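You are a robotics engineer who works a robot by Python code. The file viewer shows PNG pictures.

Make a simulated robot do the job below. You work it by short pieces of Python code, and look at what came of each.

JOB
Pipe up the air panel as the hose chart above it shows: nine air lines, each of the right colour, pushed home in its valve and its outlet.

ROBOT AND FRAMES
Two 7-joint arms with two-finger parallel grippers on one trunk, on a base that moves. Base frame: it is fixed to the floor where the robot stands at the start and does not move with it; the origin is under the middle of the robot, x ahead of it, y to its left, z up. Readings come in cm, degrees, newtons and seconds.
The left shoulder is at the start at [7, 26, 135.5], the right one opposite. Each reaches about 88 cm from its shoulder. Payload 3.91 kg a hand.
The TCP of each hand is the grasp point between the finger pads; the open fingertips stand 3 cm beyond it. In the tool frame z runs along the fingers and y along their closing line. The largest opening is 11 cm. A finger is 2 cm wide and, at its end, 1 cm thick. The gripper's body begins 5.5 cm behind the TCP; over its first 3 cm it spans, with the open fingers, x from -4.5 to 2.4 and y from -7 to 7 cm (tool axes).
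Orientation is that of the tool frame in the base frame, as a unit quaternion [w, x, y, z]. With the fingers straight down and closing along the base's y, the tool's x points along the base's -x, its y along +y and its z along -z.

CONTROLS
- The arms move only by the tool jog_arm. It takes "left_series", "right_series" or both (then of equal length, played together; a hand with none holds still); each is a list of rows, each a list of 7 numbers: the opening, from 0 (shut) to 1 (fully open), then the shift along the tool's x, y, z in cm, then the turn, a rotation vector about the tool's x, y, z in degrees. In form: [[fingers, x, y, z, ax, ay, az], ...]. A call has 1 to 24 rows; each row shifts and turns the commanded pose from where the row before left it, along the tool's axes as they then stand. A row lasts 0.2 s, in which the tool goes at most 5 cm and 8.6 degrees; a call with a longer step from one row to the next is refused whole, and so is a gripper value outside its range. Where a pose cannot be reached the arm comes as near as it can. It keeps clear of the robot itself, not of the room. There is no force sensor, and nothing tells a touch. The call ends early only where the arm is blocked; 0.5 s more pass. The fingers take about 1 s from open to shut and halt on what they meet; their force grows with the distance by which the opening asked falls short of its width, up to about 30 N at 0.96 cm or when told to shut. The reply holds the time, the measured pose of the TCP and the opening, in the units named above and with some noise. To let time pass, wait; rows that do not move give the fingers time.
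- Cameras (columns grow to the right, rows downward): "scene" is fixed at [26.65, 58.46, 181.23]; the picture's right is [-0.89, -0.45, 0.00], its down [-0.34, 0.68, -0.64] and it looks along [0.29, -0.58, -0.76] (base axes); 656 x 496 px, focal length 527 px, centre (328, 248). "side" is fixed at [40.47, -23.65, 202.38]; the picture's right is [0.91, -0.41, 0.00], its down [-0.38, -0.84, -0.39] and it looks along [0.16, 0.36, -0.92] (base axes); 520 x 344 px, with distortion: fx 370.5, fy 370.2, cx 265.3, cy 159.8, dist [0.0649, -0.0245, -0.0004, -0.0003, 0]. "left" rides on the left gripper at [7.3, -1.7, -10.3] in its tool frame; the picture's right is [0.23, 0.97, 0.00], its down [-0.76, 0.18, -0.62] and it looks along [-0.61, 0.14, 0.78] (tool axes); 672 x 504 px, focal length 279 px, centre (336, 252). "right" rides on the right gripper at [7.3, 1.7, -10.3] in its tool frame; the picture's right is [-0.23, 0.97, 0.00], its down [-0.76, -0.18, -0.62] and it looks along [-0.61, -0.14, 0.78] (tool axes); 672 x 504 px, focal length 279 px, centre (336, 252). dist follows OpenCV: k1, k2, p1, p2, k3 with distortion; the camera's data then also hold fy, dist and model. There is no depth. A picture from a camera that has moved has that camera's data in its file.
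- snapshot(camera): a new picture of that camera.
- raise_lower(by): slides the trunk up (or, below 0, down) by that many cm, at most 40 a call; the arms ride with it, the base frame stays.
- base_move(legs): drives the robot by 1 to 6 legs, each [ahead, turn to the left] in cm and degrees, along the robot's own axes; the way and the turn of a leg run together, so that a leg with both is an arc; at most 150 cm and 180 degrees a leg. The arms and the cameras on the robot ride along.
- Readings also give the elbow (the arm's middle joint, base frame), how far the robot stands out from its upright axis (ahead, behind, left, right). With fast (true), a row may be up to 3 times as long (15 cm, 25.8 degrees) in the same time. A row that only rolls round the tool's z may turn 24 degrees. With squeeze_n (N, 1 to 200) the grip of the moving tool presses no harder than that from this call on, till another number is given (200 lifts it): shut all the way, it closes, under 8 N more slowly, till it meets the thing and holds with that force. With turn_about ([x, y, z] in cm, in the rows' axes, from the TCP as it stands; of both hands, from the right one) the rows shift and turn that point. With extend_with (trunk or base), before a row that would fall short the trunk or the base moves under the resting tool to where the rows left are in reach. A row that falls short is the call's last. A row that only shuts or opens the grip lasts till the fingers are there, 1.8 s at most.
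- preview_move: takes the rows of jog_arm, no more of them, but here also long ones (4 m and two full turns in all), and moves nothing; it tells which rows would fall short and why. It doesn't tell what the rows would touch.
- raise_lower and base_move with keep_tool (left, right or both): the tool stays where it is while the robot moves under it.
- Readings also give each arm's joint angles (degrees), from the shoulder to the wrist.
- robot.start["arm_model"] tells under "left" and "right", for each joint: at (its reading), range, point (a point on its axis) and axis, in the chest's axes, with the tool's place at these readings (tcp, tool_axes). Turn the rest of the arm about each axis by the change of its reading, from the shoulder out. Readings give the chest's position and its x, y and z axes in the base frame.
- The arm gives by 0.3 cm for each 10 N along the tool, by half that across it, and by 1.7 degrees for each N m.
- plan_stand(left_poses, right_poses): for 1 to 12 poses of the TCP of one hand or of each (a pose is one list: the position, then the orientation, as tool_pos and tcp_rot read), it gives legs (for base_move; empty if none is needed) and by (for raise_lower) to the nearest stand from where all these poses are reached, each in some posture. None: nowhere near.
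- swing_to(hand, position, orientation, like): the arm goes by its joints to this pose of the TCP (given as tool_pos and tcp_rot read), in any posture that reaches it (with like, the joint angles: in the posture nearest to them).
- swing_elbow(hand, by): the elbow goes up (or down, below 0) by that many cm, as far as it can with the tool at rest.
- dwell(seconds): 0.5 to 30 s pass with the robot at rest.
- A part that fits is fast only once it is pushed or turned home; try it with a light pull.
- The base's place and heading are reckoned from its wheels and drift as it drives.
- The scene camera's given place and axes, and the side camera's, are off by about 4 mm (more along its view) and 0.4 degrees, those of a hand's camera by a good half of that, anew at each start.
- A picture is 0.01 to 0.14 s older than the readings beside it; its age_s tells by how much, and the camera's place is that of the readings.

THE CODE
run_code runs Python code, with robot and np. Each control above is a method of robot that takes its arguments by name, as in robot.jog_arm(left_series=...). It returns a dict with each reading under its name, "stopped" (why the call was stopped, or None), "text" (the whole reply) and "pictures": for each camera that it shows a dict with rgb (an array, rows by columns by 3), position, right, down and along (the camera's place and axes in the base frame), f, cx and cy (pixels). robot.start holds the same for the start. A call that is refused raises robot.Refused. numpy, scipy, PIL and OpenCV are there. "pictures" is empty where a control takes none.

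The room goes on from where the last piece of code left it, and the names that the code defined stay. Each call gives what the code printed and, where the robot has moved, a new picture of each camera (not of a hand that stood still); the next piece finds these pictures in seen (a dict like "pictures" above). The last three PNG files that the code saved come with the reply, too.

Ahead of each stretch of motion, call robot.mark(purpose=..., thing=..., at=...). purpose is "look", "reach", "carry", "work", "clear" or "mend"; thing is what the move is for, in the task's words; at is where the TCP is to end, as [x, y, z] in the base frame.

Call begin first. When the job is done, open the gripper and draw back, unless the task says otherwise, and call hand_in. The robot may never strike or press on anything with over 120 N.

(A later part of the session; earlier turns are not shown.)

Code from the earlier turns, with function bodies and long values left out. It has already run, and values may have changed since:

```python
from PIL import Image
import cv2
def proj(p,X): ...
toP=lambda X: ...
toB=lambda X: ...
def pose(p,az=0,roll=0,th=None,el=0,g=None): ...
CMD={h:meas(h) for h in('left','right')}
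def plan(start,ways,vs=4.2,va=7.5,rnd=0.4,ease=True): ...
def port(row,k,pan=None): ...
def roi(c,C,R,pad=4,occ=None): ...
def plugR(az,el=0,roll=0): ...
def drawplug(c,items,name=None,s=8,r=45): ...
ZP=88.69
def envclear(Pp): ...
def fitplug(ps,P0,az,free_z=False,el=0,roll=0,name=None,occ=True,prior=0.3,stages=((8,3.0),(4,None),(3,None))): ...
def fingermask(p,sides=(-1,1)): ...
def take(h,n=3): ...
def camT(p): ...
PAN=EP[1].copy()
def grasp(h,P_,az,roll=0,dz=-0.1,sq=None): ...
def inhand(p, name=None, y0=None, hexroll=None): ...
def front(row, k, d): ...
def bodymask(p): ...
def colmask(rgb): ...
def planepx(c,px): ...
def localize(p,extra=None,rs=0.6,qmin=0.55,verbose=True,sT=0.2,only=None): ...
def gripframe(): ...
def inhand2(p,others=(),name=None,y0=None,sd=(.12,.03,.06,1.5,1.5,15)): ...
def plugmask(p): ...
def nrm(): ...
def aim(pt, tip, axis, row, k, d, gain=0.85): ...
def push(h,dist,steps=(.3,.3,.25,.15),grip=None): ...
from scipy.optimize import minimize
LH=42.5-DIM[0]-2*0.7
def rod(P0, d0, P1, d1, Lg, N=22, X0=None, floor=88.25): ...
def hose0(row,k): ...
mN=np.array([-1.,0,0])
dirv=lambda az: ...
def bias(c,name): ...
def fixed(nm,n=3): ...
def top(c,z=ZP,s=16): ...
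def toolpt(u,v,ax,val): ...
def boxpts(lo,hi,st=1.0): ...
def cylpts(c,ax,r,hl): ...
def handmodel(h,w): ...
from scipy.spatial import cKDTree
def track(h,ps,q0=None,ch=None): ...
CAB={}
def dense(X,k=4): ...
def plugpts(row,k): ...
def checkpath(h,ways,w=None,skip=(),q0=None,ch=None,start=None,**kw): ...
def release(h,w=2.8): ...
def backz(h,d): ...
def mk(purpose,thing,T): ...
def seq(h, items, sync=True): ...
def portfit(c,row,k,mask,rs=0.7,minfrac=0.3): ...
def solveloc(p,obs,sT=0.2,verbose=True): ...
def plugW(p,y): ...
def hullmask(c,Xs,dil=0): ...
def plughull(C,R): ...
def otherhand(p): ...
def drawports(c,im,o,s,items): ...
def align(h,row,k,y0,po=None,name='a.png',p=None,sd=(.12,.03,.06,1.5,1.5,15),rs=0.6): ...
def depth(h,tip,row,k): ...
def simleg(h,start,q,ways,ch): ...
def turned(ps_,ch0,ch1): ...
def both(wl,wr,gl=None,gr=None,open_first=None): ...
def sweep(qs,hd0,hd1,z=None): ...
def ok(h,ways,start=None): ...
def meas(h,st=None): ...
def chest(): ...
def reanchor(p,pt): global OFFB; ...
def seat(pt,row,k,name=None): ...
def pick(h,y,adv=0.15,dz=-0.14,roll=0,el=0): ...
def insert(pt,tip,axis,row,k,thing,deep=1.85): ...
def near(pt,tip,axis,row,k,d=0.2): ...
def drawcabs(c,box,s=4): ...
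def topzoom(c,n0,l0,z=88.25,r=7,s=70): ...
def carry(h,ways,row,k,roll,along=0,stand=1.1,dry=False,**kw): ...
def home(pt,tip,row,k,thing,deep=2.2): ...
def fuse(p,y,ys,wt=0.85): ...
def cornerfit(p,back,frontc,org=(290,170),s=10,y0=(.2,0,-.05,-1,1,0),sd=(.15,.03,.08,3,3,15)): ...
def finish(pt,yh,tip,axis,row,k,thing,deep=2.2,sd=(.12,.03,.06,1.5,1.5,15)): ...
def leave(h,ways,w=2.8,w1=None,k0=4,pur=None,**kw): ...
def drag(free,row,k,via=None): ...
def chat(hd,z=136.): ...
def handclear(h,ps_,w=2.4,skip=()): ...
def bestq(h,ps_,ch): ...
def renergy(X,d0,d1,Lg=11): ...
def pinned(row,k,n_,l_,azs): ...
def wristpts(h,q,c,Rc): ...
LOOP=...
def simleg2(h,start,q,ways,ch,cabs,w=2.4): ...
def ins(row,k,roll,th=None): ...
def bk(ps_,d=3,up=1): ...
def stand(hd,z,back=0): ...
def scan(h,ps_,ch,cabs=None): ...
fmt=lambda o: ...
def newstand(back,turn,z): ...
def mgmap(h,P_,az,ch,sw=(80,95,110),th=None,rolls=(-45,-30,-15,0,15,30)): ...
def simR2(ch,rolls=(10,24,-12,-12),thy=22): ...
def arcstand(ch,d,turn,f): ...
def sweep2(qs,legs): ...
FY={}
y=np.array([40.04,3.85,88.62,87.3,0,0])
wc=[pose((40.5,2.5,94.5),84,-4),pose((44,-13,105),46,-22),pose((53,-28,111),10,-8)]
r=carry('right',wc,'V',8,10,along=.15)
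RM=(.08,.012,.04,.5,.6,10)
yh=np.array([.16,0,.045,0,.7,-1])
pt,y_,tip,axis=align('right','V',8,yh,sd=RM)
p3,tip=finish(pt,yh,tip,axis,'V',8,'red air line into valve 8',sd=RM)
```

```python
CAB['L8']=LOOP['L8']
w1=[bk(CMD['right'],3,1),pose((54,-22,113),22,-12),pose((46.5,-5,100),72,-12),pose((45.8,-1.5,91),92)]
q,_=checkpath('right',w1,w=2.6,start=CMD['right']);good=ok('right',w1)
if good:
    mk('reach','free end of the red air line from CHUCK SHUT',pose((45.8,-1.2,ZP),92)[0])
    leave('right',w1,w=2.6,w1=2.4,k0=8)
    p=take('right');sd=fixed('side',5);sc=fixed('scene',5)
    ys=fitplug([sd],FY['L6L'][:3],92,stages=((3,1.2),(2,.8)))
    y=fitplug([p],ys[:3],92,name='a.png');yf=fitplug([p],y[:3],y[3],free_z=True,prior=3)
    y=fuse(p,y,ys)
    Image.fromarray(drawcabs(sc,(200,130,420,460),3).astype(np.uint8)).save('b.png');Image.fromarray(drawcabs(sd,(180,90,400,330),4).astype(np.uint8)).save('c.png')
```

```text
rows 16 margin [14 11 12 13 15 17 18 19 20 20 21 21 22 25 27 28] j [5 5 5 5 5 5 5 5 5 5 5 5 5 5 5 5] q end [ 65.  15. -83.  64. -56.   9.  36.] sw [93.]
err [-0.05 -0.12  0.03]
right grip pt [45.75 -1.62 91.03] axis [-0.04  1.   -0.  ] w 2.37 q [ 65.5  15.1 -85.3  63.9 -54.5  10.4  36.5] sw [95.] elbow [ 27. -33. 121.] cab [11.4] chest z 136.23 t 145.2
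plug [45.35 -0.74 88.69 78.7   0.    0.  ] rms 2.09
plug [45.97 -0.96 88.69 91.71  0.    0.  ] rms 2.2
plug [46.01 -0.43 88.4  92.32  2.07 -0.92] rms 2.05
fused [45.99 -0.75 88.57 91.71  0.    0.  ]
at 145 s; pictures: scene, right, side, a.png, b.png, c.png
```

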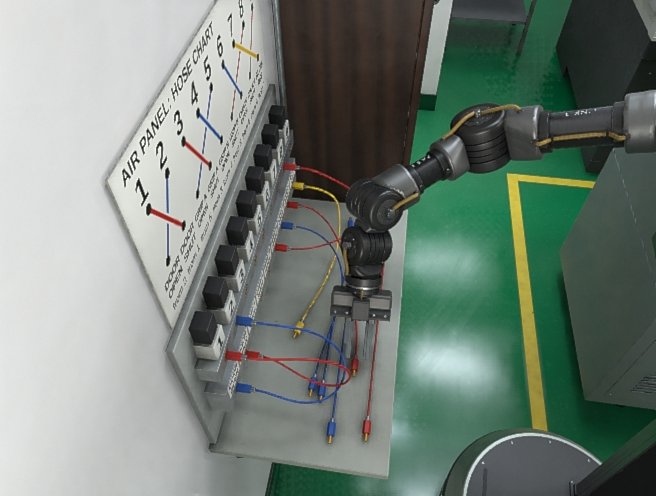

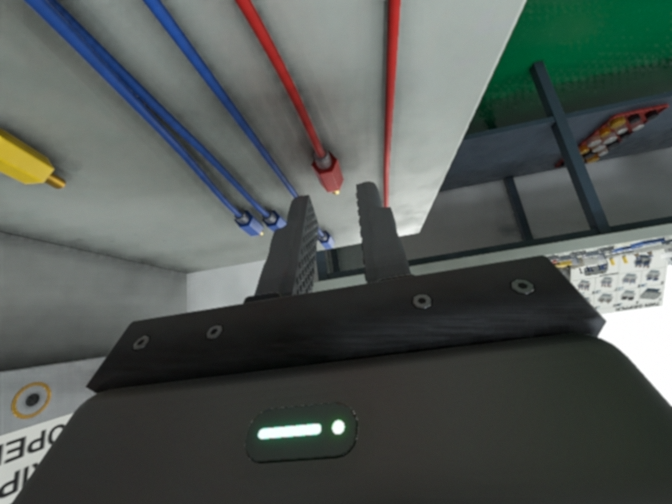

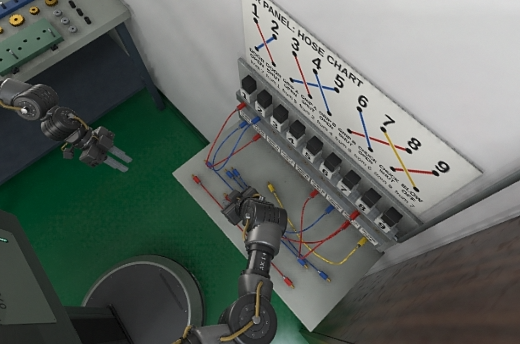

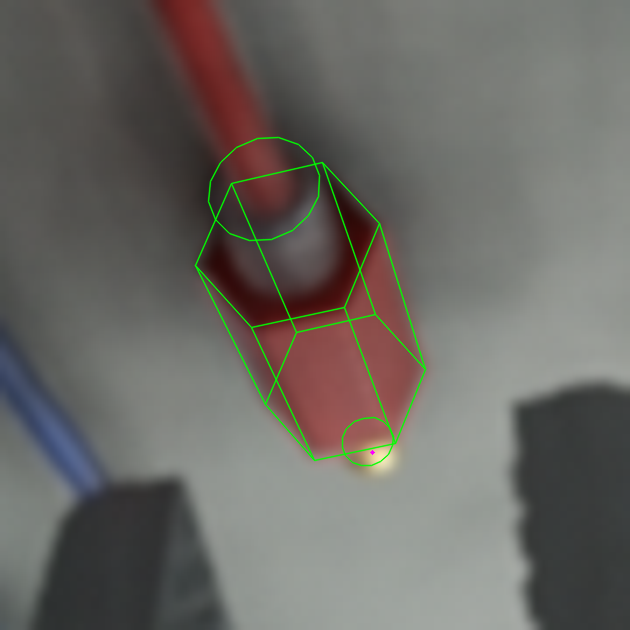

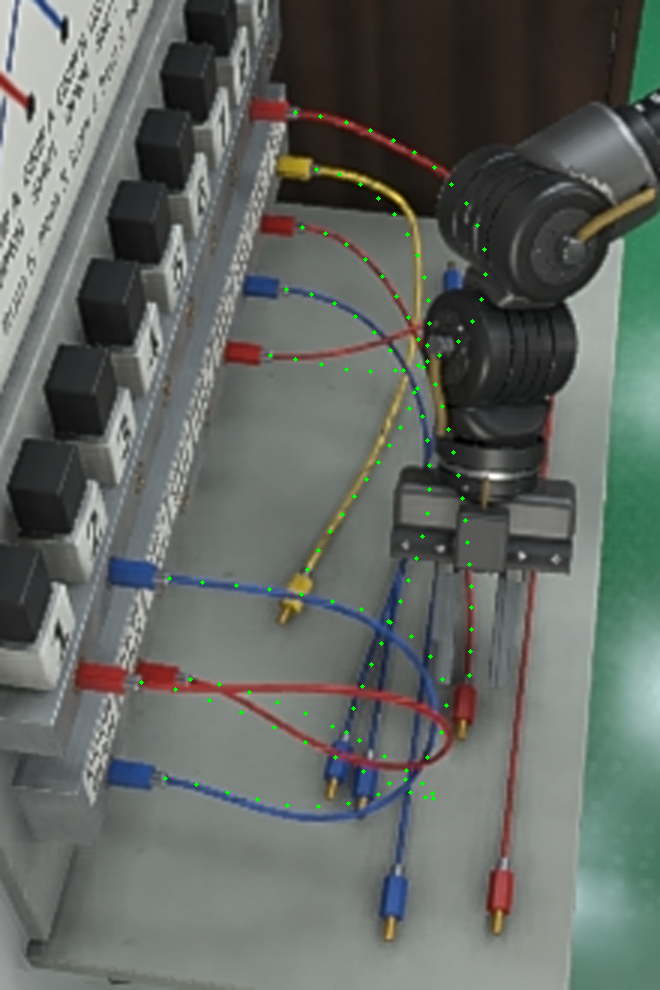

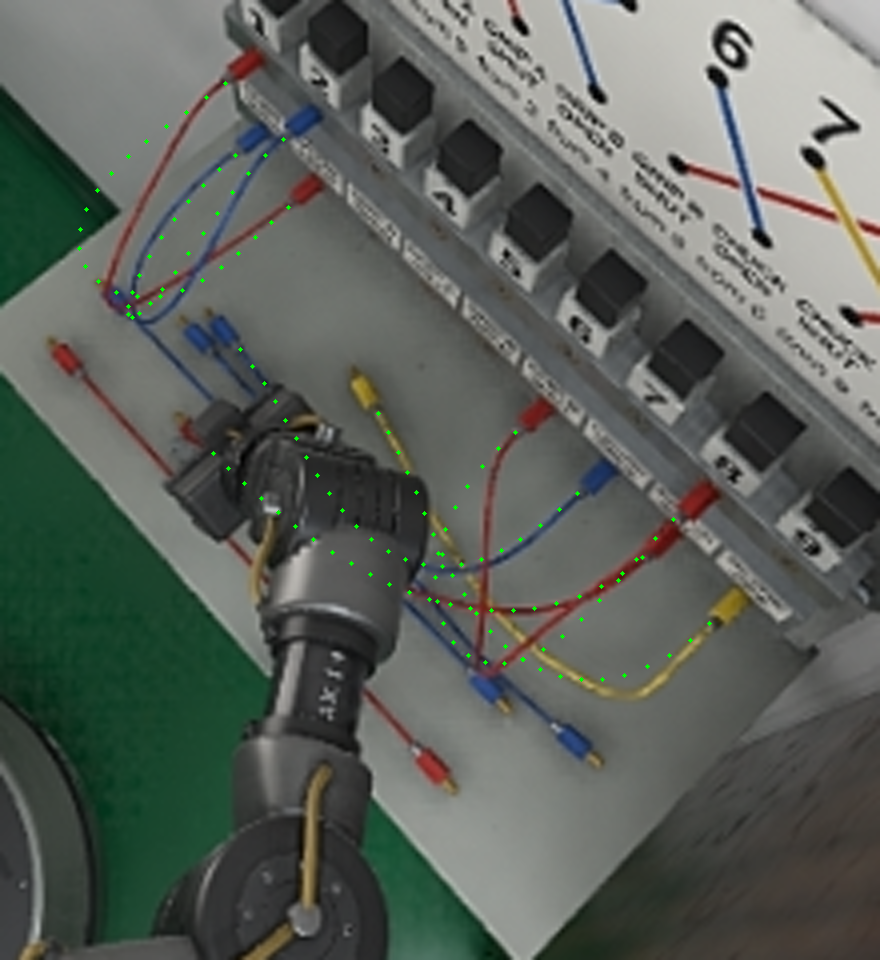

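```python
y=np.array([45.95,-0.95,88.63,92,0,0])
yh=pick('right',y,adv=0,dz=-0.02)
CAB.pop('L6',None)
def rodT(P0,d0,P1,d1,Lg,tw0,C=0.8,N=22,X0=None,floor=88.25):
    # as rod, with twist: tw0 is the twist (rad) of the start shape X0
    ds=LH/N;X0=rod(P0,d0,P1,d1,Lg) if X0 is None else X0
    def hol(X):
        t=np.diff(X,axis=0);t/=np.linalg.norm(t,axis=1)[:,None];u=np.cross(t[0],[0,1,0.]);u/=np.linalg.norm(u)
        for a,b in zip(t[:-1],t[1:]): u=u-(u@b)/(1+a@b)*(a+b)
        v=np.cross(t[-1],[0,1,0.]);v/=np.linalg.norm(v);return np.arctan2(np.cross(u,v)@t[-1],u@v)
    full=lambda x:np.r_[[P0-ds*d0,P0],x.reshape(-1,3),[P1,P1-ds*d1]];h0=hol(full(X0[1:-1].ravel()))
    def E(x):
        X=full(x);D2=X[2:]-2*X[1:-1]+X[:-2];w=np.ones(len(D2));w[0]=w[-1]=2
        e=.5*(w[:,None]*D2**2).sum()/ds**3;g=np.zeros_like(X);q=w[:,None]*D2/ds**3;g[2:]+=q;g[1:-1]-=2*q;g[:-2]+=q
        D=np.diff(X,axis=0);L=np.linalg.norm(D,axis=1);e+=.5*8*((L-ds)**2).sum();q=8*((L-ds)/L)[:,None]*D;g[1:]+=q;g[:-1]-=q
        e+=ds/Lg**3*X[:,2].sum();g[:,2]+=ds/Lg**3;pen=np.minimum(X[:,2]-floor,0);e+=.5*(pen**2).sum();g[:,2]+=pen
        tw=tw0+(hol(X)-h0+np.pi)%(2*np.pi)-np.pi;e+=.5*C*tw**2/LH;t=D/L[:,None];kb=2*np.cross(t[:-1],t[1:])/(1+(t[:-1]*t[1:]).sum(1))[:,None]
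        a=-kb/(2*L[:-1,None]);b=kb/(2*L[1:,None]);f=C*tw/LH*SGN;g[:-2]+=f*a;g[2:]+=f*b;g[1:-1]-=f*(a+b)
        return e,g[2:-2].ravel()
    if SGN_TEST: x=X0[1:-1].ravel();d=np.random.randn(len(x))*1e-6;print((E(x+d)[0]-E(x)[0])/(E(x)[1]@d))
    s=minimize(E,X0[1:-1].ravel(),jac=True,method='L-BFGS-B',options=dict(maxiter=1500,ftol=1e-13,gtol=1e-7))
    return np.r_[[P0],s.x.reshape(-1,3),[P1]]
SGN_TEST=True
for SGN in(1,-1): X=rodT(hose0('O',6),mN,hose0('V',8),mN,11,3.,X0=LOOP['L8'])
SGN_TEST=False
```

```text
err [-0.04  0.16  0.03] deg [-0.07  0.3   0.17]
right grip pt [45.89 -0.79 88.64] axis [-0.04  1.   -0.  ] w 1.35 q [ 64.4  12.9 -86.3  59.7 -53.3  11.3  34.6] sw [96.] elbow [ 27. -32. 120.] cab [12.6] chest z 135.52 t 146.4
  in hand [-0.   -0.    0.02  0.3   0.38 -3.93] rms 2.28 tip(grip fr) [2.6  0.01 0.03] tip(panel) [45.78  1.81 88.67]
0.9585534092793925
-0.9687623648210281
at 146 s; pictures: scene, right, side, a.png
```

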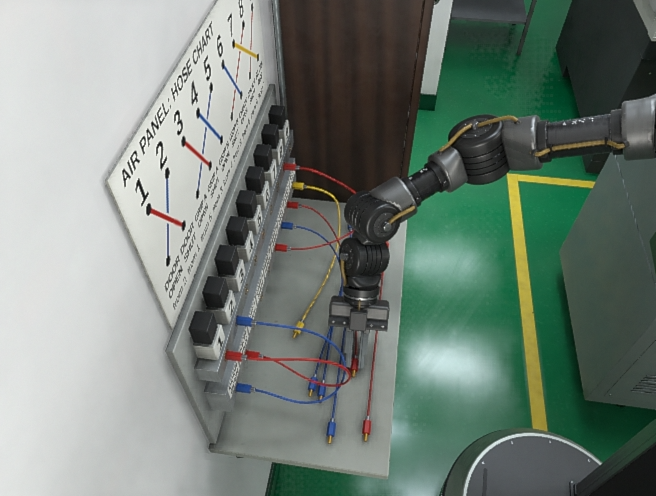

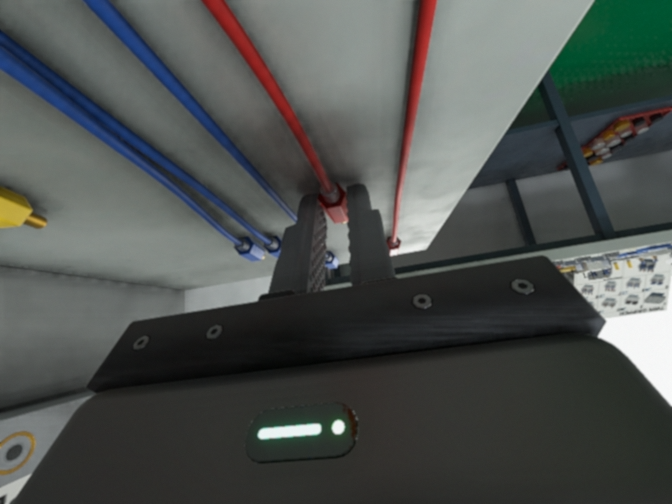

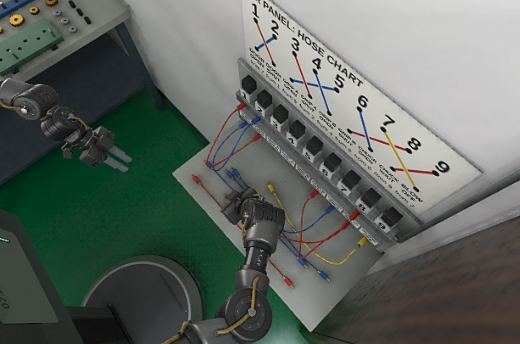

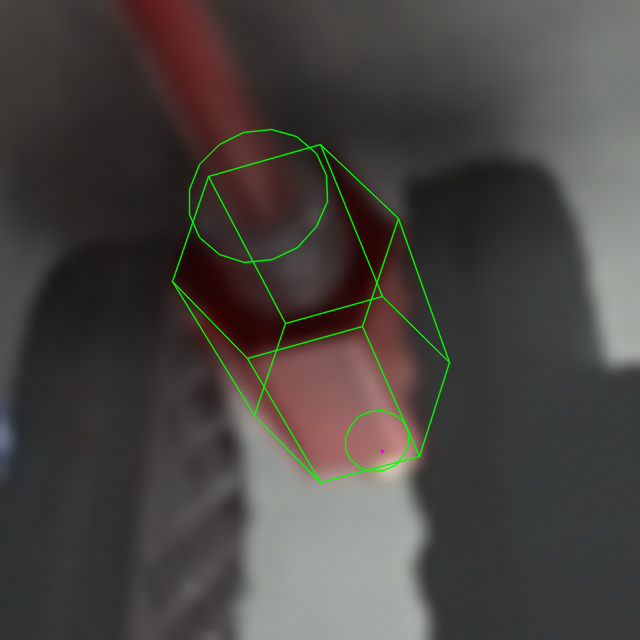

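```python
SGN=1
sc=fixed('scene',5);sd=fixed('side',5)
cands={}
for C,tw in((.4,-5.67),(.8,-5.67),(.4,5.67),(.8,5.67)):
    cands[(C,tw)]=rodT(hose0('O',6),mN,hose0('V',8),mN,11,tw,C=C,X0=LOOP['L8']);print(C,tw,cands[(C,tw)][::3].round(1).tolist())
def drawX(c,box,Xs,s=5):
    im=cv2.resize(c['rgb'][box[1]:box[3],box[0]:box[2]],None,fx=s,fy=s,interpolation=cv2.INTER_CUBIC).astype(np.uint8)
    for X,col in zip(Xs,[(0,255,0),(0,255,255),(255,0,255),(255,255,255),(255,160,0)]*3):
        for u in proj(c,toB(X)): cv2.circle(im,(int((u[0]-box[0]+.5)*s),int((u[1]-box[1]+.5)*s)),2,col,-1)
    return im
Image.fromarray(np.hstack([drawX(sd,(270,170,390,290),cands.values(),6),drawX(sc,(270,150,390,270),cands.values(),6)])).save('a.png')
```

```text
0.4 -5.67 [[61.8, -19.6, 99.0], [56.7, -20.3, 98.0], [52.1, -22.5, 96.9], [48.6, -26.1, 98.0], [48.1, -29.8, 101.6], [50.7, -31.8, 105.6], [55.1, -32.2, 108.4], [60.2, -32.0, 109.8]]
0.8 -5.67 [[61.8, -19.6, 99.0], [56.8, -20.7, 98.0], [52.3, -23.2, 96.9], [48.6, -26.6, 98.1], [47.8, -29.8, 102.0], [50.5, -31.4, 106.2], [55.0, -31.9, 108.8], [60.2, -32.0, 109.9]]
0.4 5.67 [[61.8, -19.6, 99.0], [56.6, -19.7, 98.1], [51.9, -21.5, 96.7], [48.9, -25.7, 97.0], [49.1, -30.0, 99.8], [51.7, -32.1, 103.7], [55.5, -32.3, 107.4], [60.2, -32.0, 109.7]]
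0.8 5.67 [[61.8, -19.6, 99.0], [56.6, -19.5, 98.1], [52.0, -21.1, 96.3], [49.6, -25.6, 95.7], [50.4, -30.0, 98.1], [52.9, -31.8, 102.3], [56.0, -32.0, 106.6], [60.2, -32.0, 109.6]]
at 146 s; pictures: a.png
```

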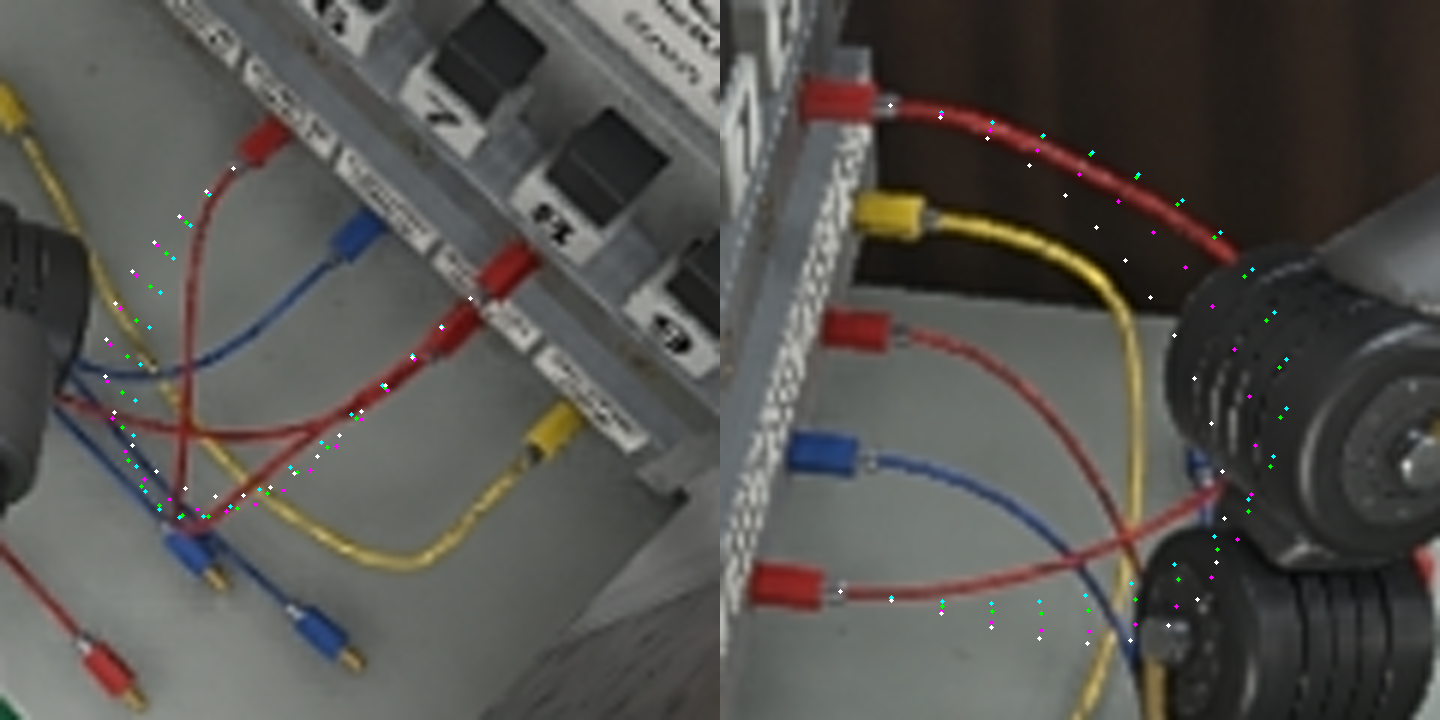

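```python
cands={}
for C,tw in((1.5,-5.67),(2.2,-5.67),(3.2,-5.67),(5,-5.67)):
    cands[(C,tw)]=rodT(hose0('O',6),mN,hose0('V',8),mN,11,tw,C=C,X0=LOOP['L8']);print(C,tw,cands[(C,tw)][::3].round(1).tolist())
Image.fromarray(np.hstack([drawX(sd,(270,170,390,290),cands.values(),6),drawX(sc,(270,150,390,270),cands.values(),6)])).save('a.png')
```

```text
1.5 -5.67 [[61.8, -19.6, 99.0], [57.1, -21.7, 98.3], [53.5, -25.4, 97.1], [49.7, -28.7, 97.9], [47.8, -30.6, 102.2], [50.3, -31.0, 106.6], [55.0, -31.4, 109.0], [60.2, -31.9, 109.9]]
2.2 -5.67 [[61.8, -19.6, 99.0], [58.0, -22.4, 100.4], [58.2, -27.6, 101.2], [58.5, -32.8, 100.7], [55.7, -37.0, 101.3], [52.9, -36.3, 105.2], [55.3, -33.4, 108.6], [60.2, -32.0, 109.9]]
3.2 -5.67 [[61.8, -19.6, 99.0], [57.8, -22.3, 100.4], [56.0, -27.1, 99.9], [51.9, -28.7, 97.9], [49.4, -26.3, 101.1], [52.0, -26.8, 105.5], [55.8, -29.4, 108.0], [60.2, -31.7, 109.7]]
5 -5.67 [[61.8, -19.6, 99.0], [58.2, -22.6, 100.6], [56.9, -27.2, 99.1], [52.9, -26.4, 97.0], [51.0, -25.8, 101.4], [51.6, -28.5, 105.9], [55.2, -30.4, 109.1], [60.2, -31.8, 109.9]]
at 146 s; pictures: a.png
```

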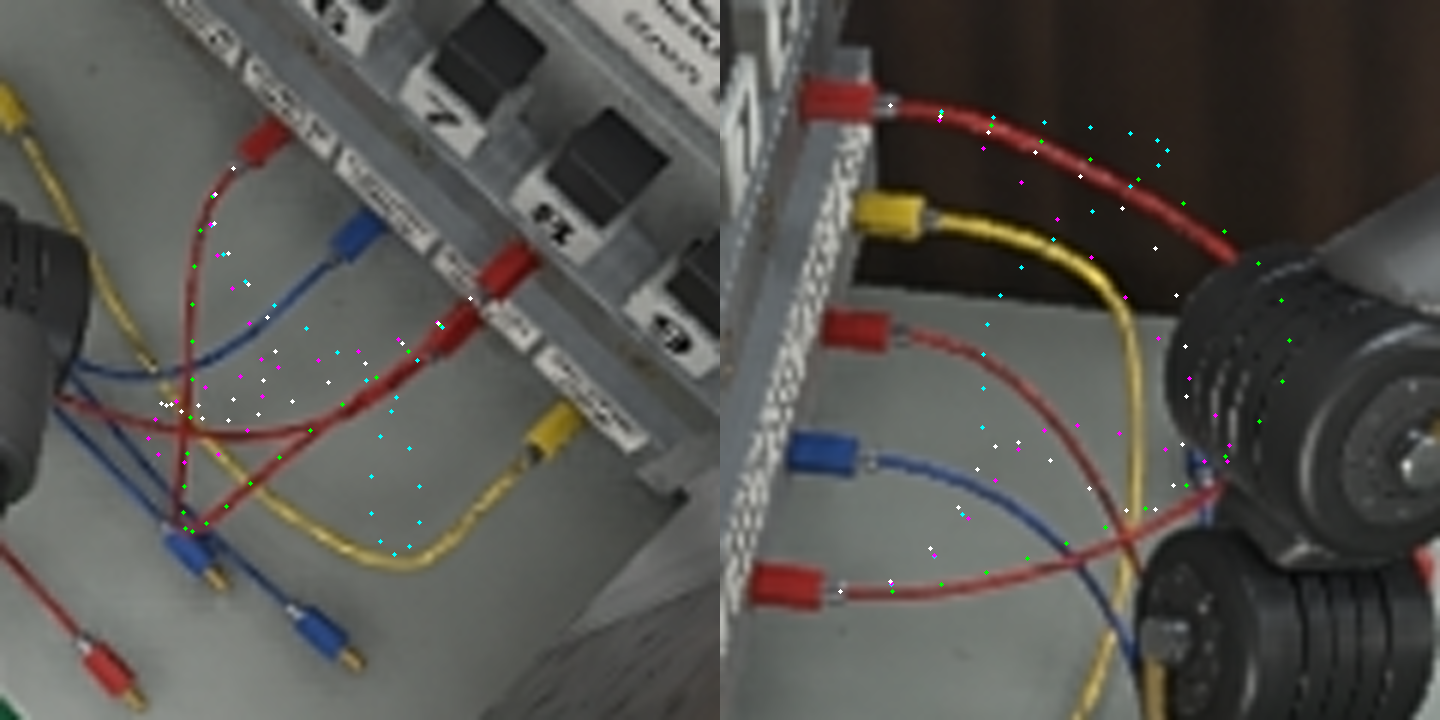

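```python
CT=1.45
def loopT(ko,kv,r1,r2,side):
    d=port('V',kv)-port('O',ko);phi=np.degrees(np.arctan2(d[2],d[1]));tw=-r1-r2-2*(phi-(0 if side=='L' else 180))
    return rodT(hose0('O',ko),mN,hose0('V',kv),mN,11,np.radians(tw),C=CT)
CAB['L8']=LOOP['L8']=loopT(6,8,39,10,'L');LOOP['L6']=loopT(8,9,37,22,'L');LOOP['L3']=loopT(7,6,45,-12,'L');LOOP['L2']=loopT(9,7,42,-12,'L')
for k in('L6','L3','L2'): print(k,LOOP[k][::3].round(1).tolist())
WP=[((44.5,-3.5,94),86,-4),((40,-19,100),50,-25),((42.5,-32,105.5),14,-26),((53.5,-37.3,110.5),3,2)]
for P_,az,ro in WP[1:]:
    X=rod(hose0('O',8),mN,np.array(P_)-2*dirv(az),-dirv(az),11);print(P_,'gap to L8 %.1f'%cKDTree(dense(CAB['L8'])).query(dense(X))[0].min(),X[::3].round().astype(int).tolist())
wc=[pose(*w) for w in WP]
for ro in(18,24):
    checkpath('right',wc+ins('V',9,ro),w=1.4);print(ok('right',wc+ins('V',9,ro)))
```

```text
L6 [[61.9, -31.9, 99.0], [57.0, -33.3, 98.0], [52.0, -34.3, 96.5], [47.6, -32.7, 98.2], [48.1, -31.4, 103.0], [51.7, -32.9, 106.3], [55.7, -35.8, 108.4], [60.3, -37.9, 109.8]]
L3 [[61.9, -25.8, 99.0], [56.7, -26.2, 98.0], [51.8, -25.5, 96.3], [48.4, -21.7, 96.4], [48.8, -17.9, 99.7], [51.8, -17.1, 103.8], [55.5, -18.3, 107.4], [60.1, -19.5, 109.7]]
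L2 [[62.0, -38.1, 99.0], [56.8, -38.0, 98.1], [52.1, -36.3, 96.7], [49.0, -32.2, 96.8], [49.2, -27.9, 99.5], [51.8, -25.7, 103.5], [55.5, -25.4, 107.3], [60.1, -25.7, 109.7]]
(40, -19, 100) gap to L8 6.0 [[62, -32, 99], [57, -32, 98], [52, -33, 95], [47, -34, 93], [42, -33, 93], [38, -30, 95], [36, -26, 98], [38, -22, 100]]
(42.5, -32, 105.5) gap to L8 5.6 [[62, -32, 99], [57, -32, 98], [52, -33, 95], [47, -34, 94], [42, -34, 94], [38, -35, 96], [36, -34, 101], [39, -33, 105]]
(53.5, -37.3, 110.5) gap to L8 4.9 [[62, -32, 99], [57, -32, 98], [52, -32, 96], [47, -34, 96], [43, -35, 99], [42, -37, 103], [45, -38, 108], [50, -37, 110]]
   env-fing     [ 2.   5.2  6.4  7.3  8.3  9.2 10.3 11.4 12.5 13.6 13.1 11.   9.6  9.1  8.8  8.6  8.4  6.2  2.1  0.2]
  rows 20 margin [29 26 25 24 24 24 25 26 28 30 32 31 27 22 17 13 12 12 17 20] j [5 5 5 5 5 5 5 5 5 5 5 5 5 5 5 5 5 5 5 5] q end [ 78.  33. -69.  67. -64. -42.  94.] sw [89.]
True
   env-fing     [ 1.9  5.1  6.3  7.3  8.2  9.2 10.2 11.3 12.4 13.5 13.3 11.2  9.7  9.1  8.8  8.7  8.5  7.8  6.   2.1  0.2]
  rows 21 margin [29 26 25 24 24 24 25 26 28 30 32 32 28 22 17 14 11 10 10 16 20] j [5 5 5 5 5 5 5 5 5 5 5 5 5 5 5 5 5 5 5 5 5] q end [ 79.  32. -72.  68. -64. -47.  93.] sw [91.]
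True
at 146 s; pictures: scene, side
```

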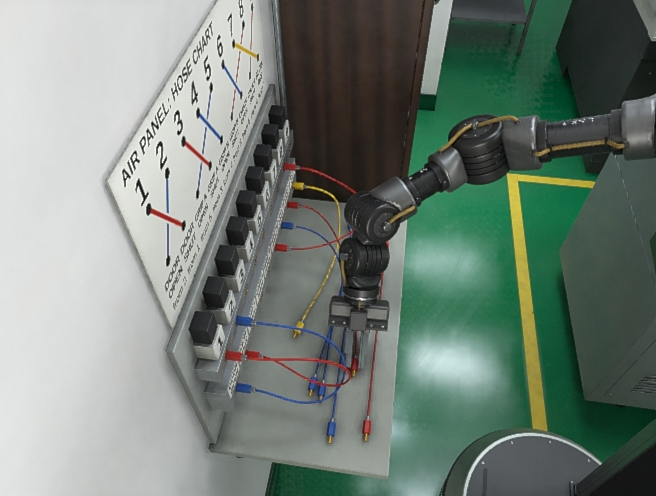

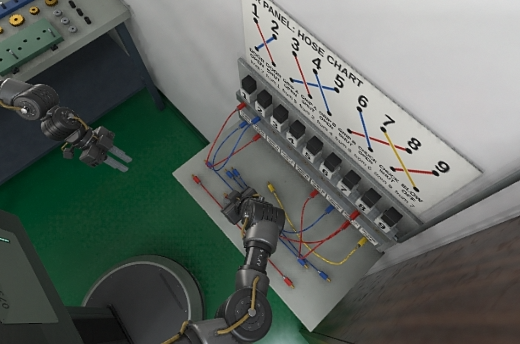

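```python
def armenv(h,ways,start=None):
    ps,_=plan(start or meas(h),ways);Q=track(h,ps);ch=chest();d=np.array([envclear(toP(np.concatenate(wristpts(h,q,*ch)))).min() for q in Q]);print('  arm to room',d.round(1));return d.min()
WP[3]=((52.5,-36.6,110.5),3,5);wc=[pose(*w) for w in WP]
d=armenv('right',wc+ins('V',9,22))
if d>2.2 and ok('right',wc+ins('V',9,22)):
    mk('carry','red air line to valve 9',pose(front('V',9,1.1),PAN[3],22)[0])
    r=carry('right',wc,'V',9,22,along=.05)
    if r is not None:
        yh=np.array([.03,0,.03,0,.7,-2]);pt,y_,tip,axis=align('right','V',9,yh,sd=RM)
```

```text
arm to room [12.6 10.7 10.4 10.2  9.3  7.2  5.1  4.   3.8  4.1  5.   5.   4.1  3.4  3.3  3.4  4.4  5.4  5.   5.1]
err [-0.28  0.02  0.01]
right grip pt [ 61.17 -38.15 109.96] axis [1.   0.   0.01] w 1.35 q [ 79.6  36.2 -74.3  77.2 -68.3 -46.  103.1] sw [92.] elbow [ 24. -46. 131.] cab [2.1] chest z 135.26 t 151.2
  in hand [-0.01 -0.02  0.05 -0.89  2.04 -3.63] rms 3.07 tip(grip fr) [ 2.59 -0.06  0.14] tip(panel) [ 63.88 -38.32 110.23]
  right ['V7'] dT [ 0.11 -0.18  0.08] sd [0.19 0.1  0.06] dR [ 0.01 -0.   -0.02] px 0.01
  tip - port [-1.31 -0.2   0.29] axis [57.23  0.17  2.85]
at 151 s; pictures: scene, right, side, a.png
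```

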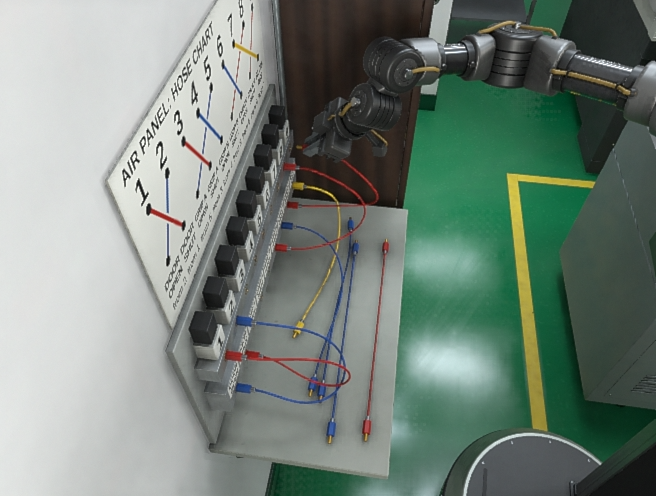

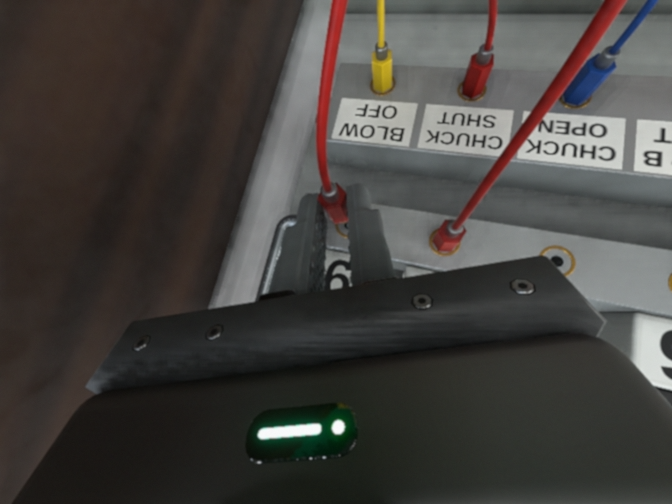

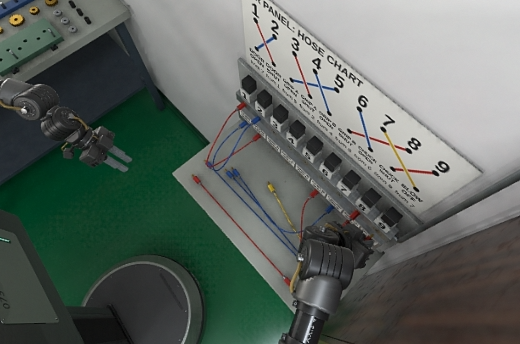

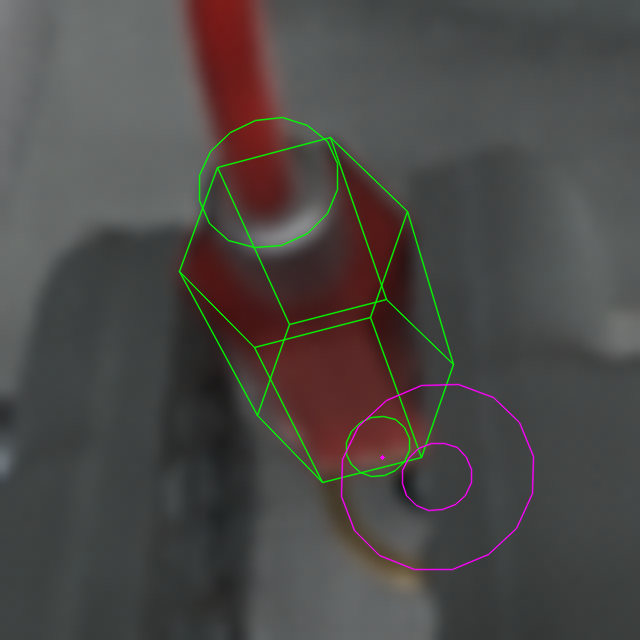

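```python
RM=(.08,.008,.03,.3,.4,10);yh=np.array([.02,0,.03,0,.7,-2])
pt,y_,tip,axis=align('right','V',9,yh,sd=RM)
mk('work','red air line into valve 9',aim(pt,tip,axis,'V',9,-1.35)[0])
near(pt,tip,axis,'V',9,.3);pt,y_,tip,axis=align('right','V',9,yh,name='b.png',sd=RM)
```

```text
in hand [-0.03 -0.01  0.04 -0.61  1.6  -3.65] rms 3.11 tip(grip fr) [ 2.58 -0.04  0.12] tip(panel) [ 63.87 -38.31 110.2 ]
  right ['V7'] dT [ 0.11 -0.18  0.08] sd [0.19 0.1  0.06] dR [ 0.01 -0.   -0.02] px 0.01
  tip - port [-1.32 -0.18  0.26] axis [57.25  0.27  2.33]
err [ 0.01 -0.09  0.01] deg [-0.28  0.21  0.36]
right grip pt [ 62.2  -38.07 109.79] axis [ 1.    0.01 -0.02] w 1.35 q [ 80.3  34.1 -74.6  72.7 -68.  -44.4 100.2] sw [93.] elbow [ 25. -45. 131.] cab [2.1] chest z 135.26 t 152.1
  in hand [-0.04 -0.01  0.04 -0.53  1.47 -4.25] rms 3.23 tip(grip fr) [ 2.57 -0.04  0.11] tip(panel) [ 64.77 -38.02 109.85]
  target port [-0.02 -0.  ] q0.91 v0.19
  right ['V7', 'V9'] dT [ 0.02  0.01 -0.01] sd [0.03 0.02 0.02] dR [-0. -0.  0.] px 0.0
  tip - port [-0.4   0.11 -0.09] axis [57.29  0.9   0.34]
at 152 s; pictures: scene, right, side, a.png, b.png
```

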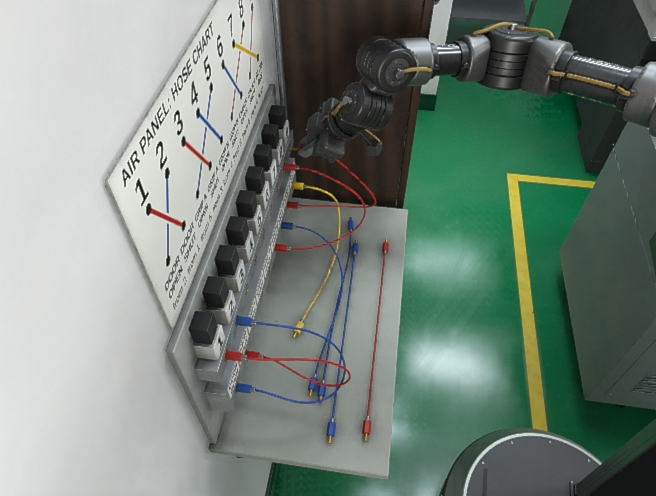

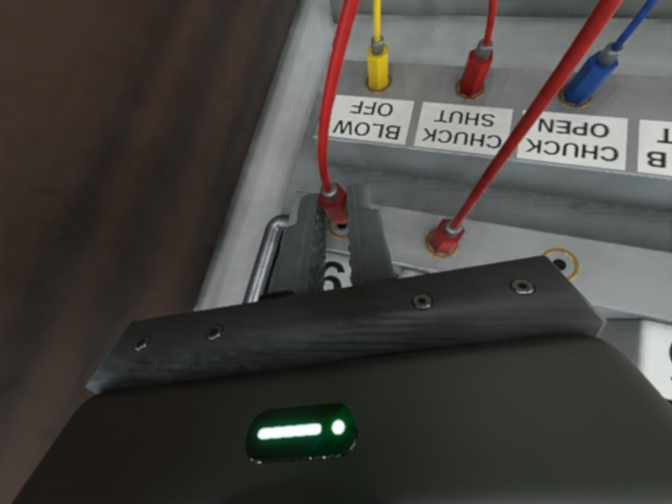

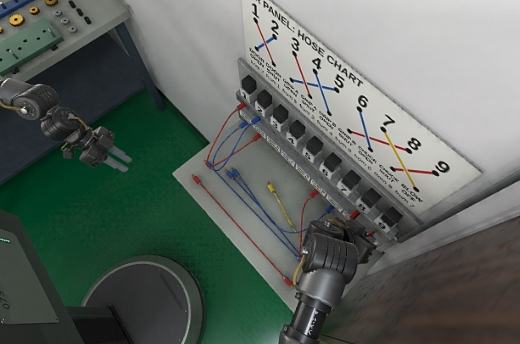

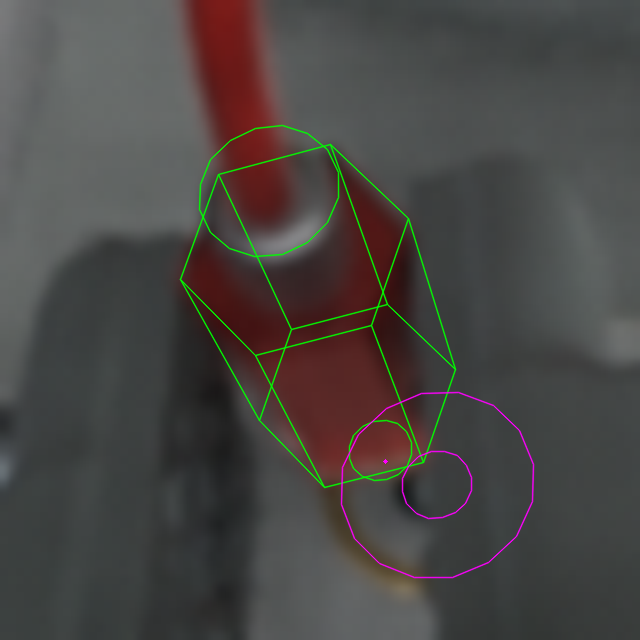

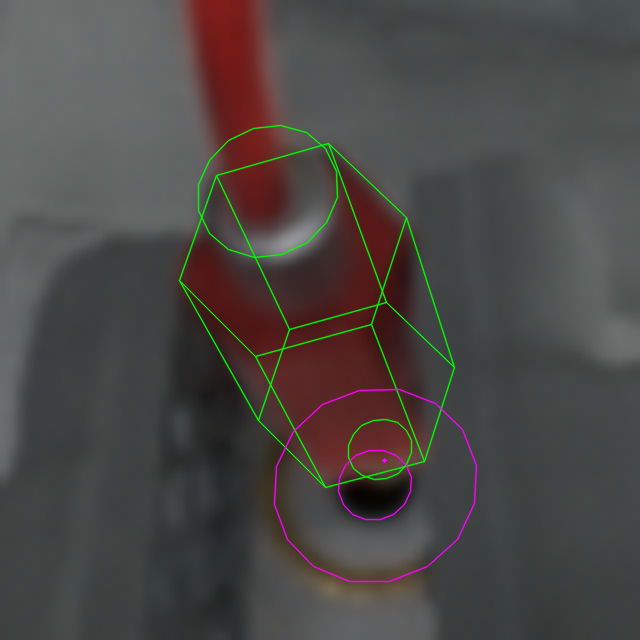

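```python
near(pt,tip,axis,'V',9,.15);pt,y_,tip,axis=align('right','V',9,yh,name='b.png',sd=RM)
e=toP(pt['T']+pt['R']@tip)-port('V',9)
if np.hypot(*e[1:])<0.14:
    p3=home(pt,tip,'V',9,'red air line into valve 9');inhand2(p3,y0=yh,name='a.png')
    Image.fromarray(np.hstack([seat(p3,'O',k) for k in(7,8,9)]+[seat(p3,'V',8)])).save('c.png')
```

```text
err [ 0.05  0.07 -0.09] deg [-0.02  0.3  -0.29]
right grip pt [ 62.48 -38.11 109.8 ] axis [ 1.    0.01 -0.03] w 1.35 q [ 80.7  33.3 -74.6  71.  -68.4 -44.1  99.9] sw [93.] elbow [ 26. -44. 131.] cab [2.2] chest z 135.26 t 153.1
  in hand [-0.04 -0.01  0.04 -0.65  1.41 -4.07] rms 3.34 tip(grip fr) [ 2.56 -0.04  0.1 ] tip(panel) [ 65.1  -38.18 109.89]
  target port [0.   0.02] q0.90 v0.16
  right ['V7', 'V9'] dT [ 0.06 -0.08  0.05] sd [0.03 0.02 0.02] dR [ 0.07  0.02 -0.03] px 0.06
  tip - port [-0.09 -0.05 -0.07] axis [57.3   0.22 -0.2 ]
err [-0.79 -0.06  0.15] deg [ 0.06  0.52 -0.  ]
right grip pt [ 63.96 -38.1  109.98] axis [ 1.    0.01 -0.04] w 1.35 q [ 81.5  30.7 -75.1  64.3 -65.8 -42.3  95.4] sw [94.] elbow [ 26. -43. 131.] cab [2.5] chest z 135.32 t 154.4
  ports ['V7'] tip - port (as gripped) [ 1.37 -0.04  0.03]
err [ 0.2  -0.03  0.01] deg [-0.01 -0.62 -0.11]
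right grip pt [ 63.86 -38.09 109.88] axis [ 1.    0.   -0.02] w 1.35 q [ 81.   32.1 -75.8  67.7 -65.  -43.4  97.3] sw [94.] elbow [ 26. -43. 131.] cab [2.2] chest z 135.74 t 155.2
  ports ['V7'] tip - port (as gripped) [ 1.31 -0.05  0.05]
  under the pull the hand moved -0.10 (camera) -0.14 (reading) HELD
  in hand [ 0.02 -0.09  0.1  -2.73  5.3  -5.42] rms 3.06 tip(grip fr) [ 2.61 -0.21  0.34] tip(panel) [ 66.55 -38.25 110.28]
  seat O7 gap 0.09 [16.61] cost 5.4
  seat O8 gap 0.05 [30.36] cost 8.0
  seat O9 gap 0.23 [22.32] cost 34.6
  seat V8 gap 0.07 [55.88] cost 11.5
at 155 s; pictures: scene, right, side, b.png, a.png, c.png
```

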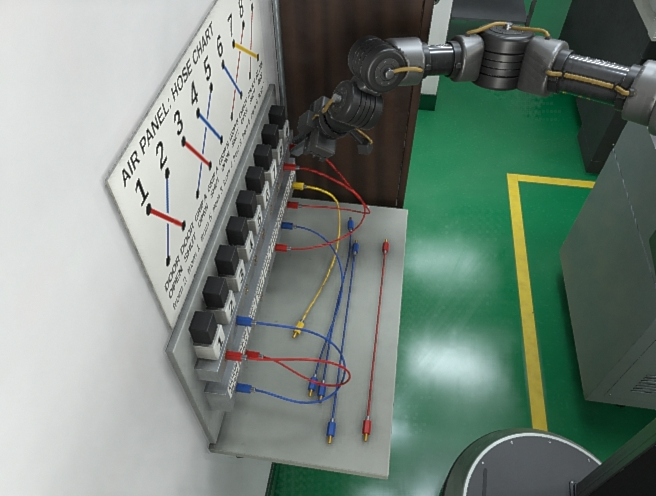

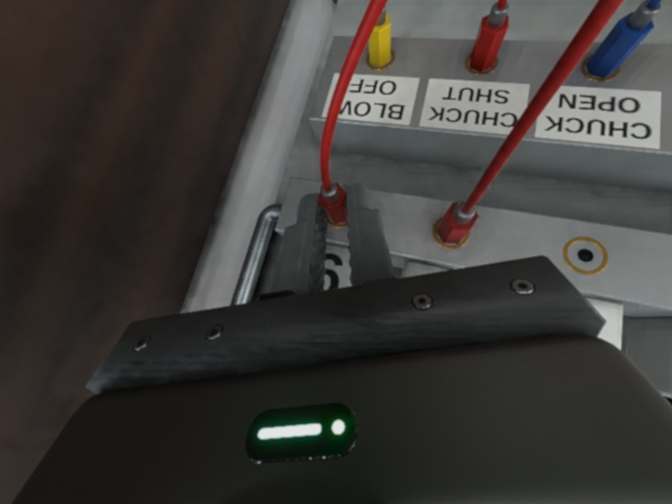

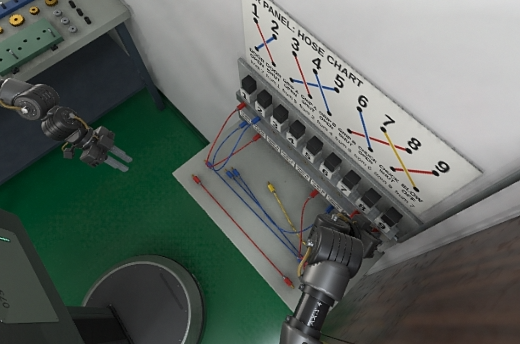

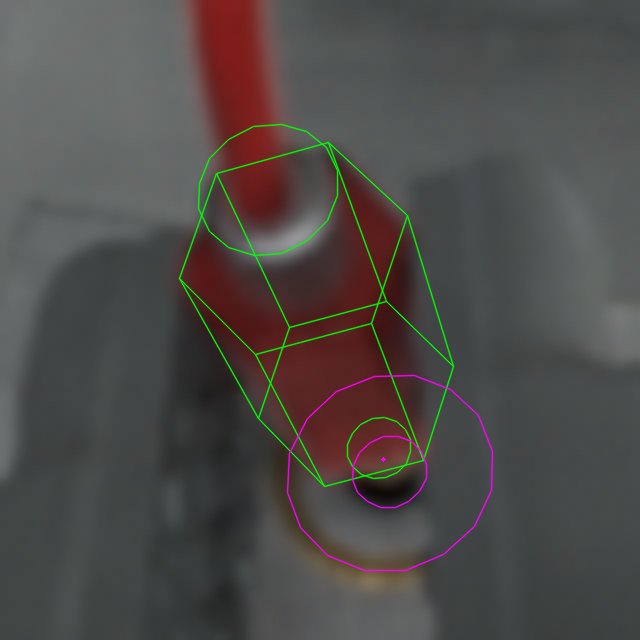

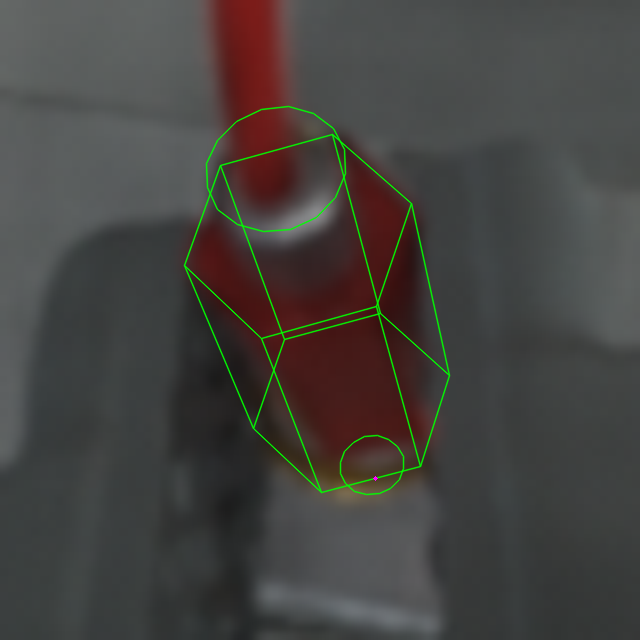

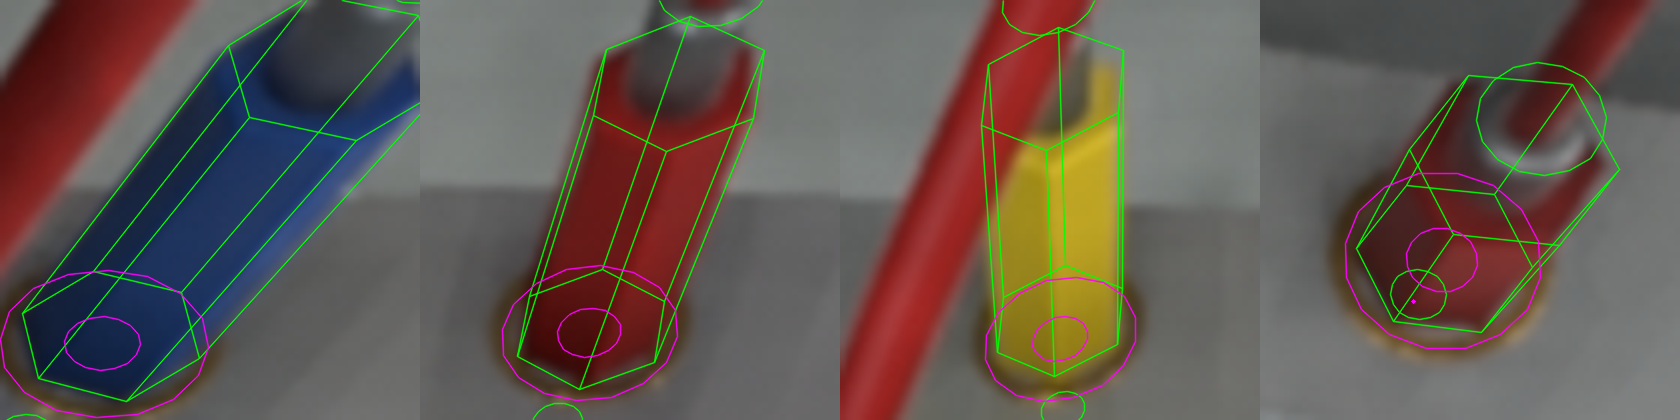

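```python
T0=meas('right')[0];push('right',-0.3,steps=(1.,));p4=depth('right',tip,'V',9)
print('moved',(p4['T']-p3['T'])@nrm(),(meas('right')[0]-T0)@nrm())
p=take('right');im=cv2.resize(p['rgb'][170:250,300:380].astype(np.float32),None,fx=9,fy=9,interpolation=cv2.INTER_CUBIC)
Image.fromarray((np.clip(im/255,0,1)**0.7*255).astype(np.uint8)).save('a.png')
```

```text
err [0.43 0.   0.06] deg [-0.11 -0.61 -0.15]
right grip pt [ 63.79 -38.06 109.93] axis [ 1.    0.   -0.02] w 1.35 q [ 80.9  32.4 -75.7  68.4 -65.3 -43.5  97.7] sw [94.] elbow [ 26. -44. 131.] cab [2.2] chest z 135.72 t 155.9
  ports ['V7'] tip - port (as gripped) [1.2  0.01 0.06]
moved -0.11131031768081583 -0.07264288878870297
at 156 s; pictures: scene, side, a.png
```

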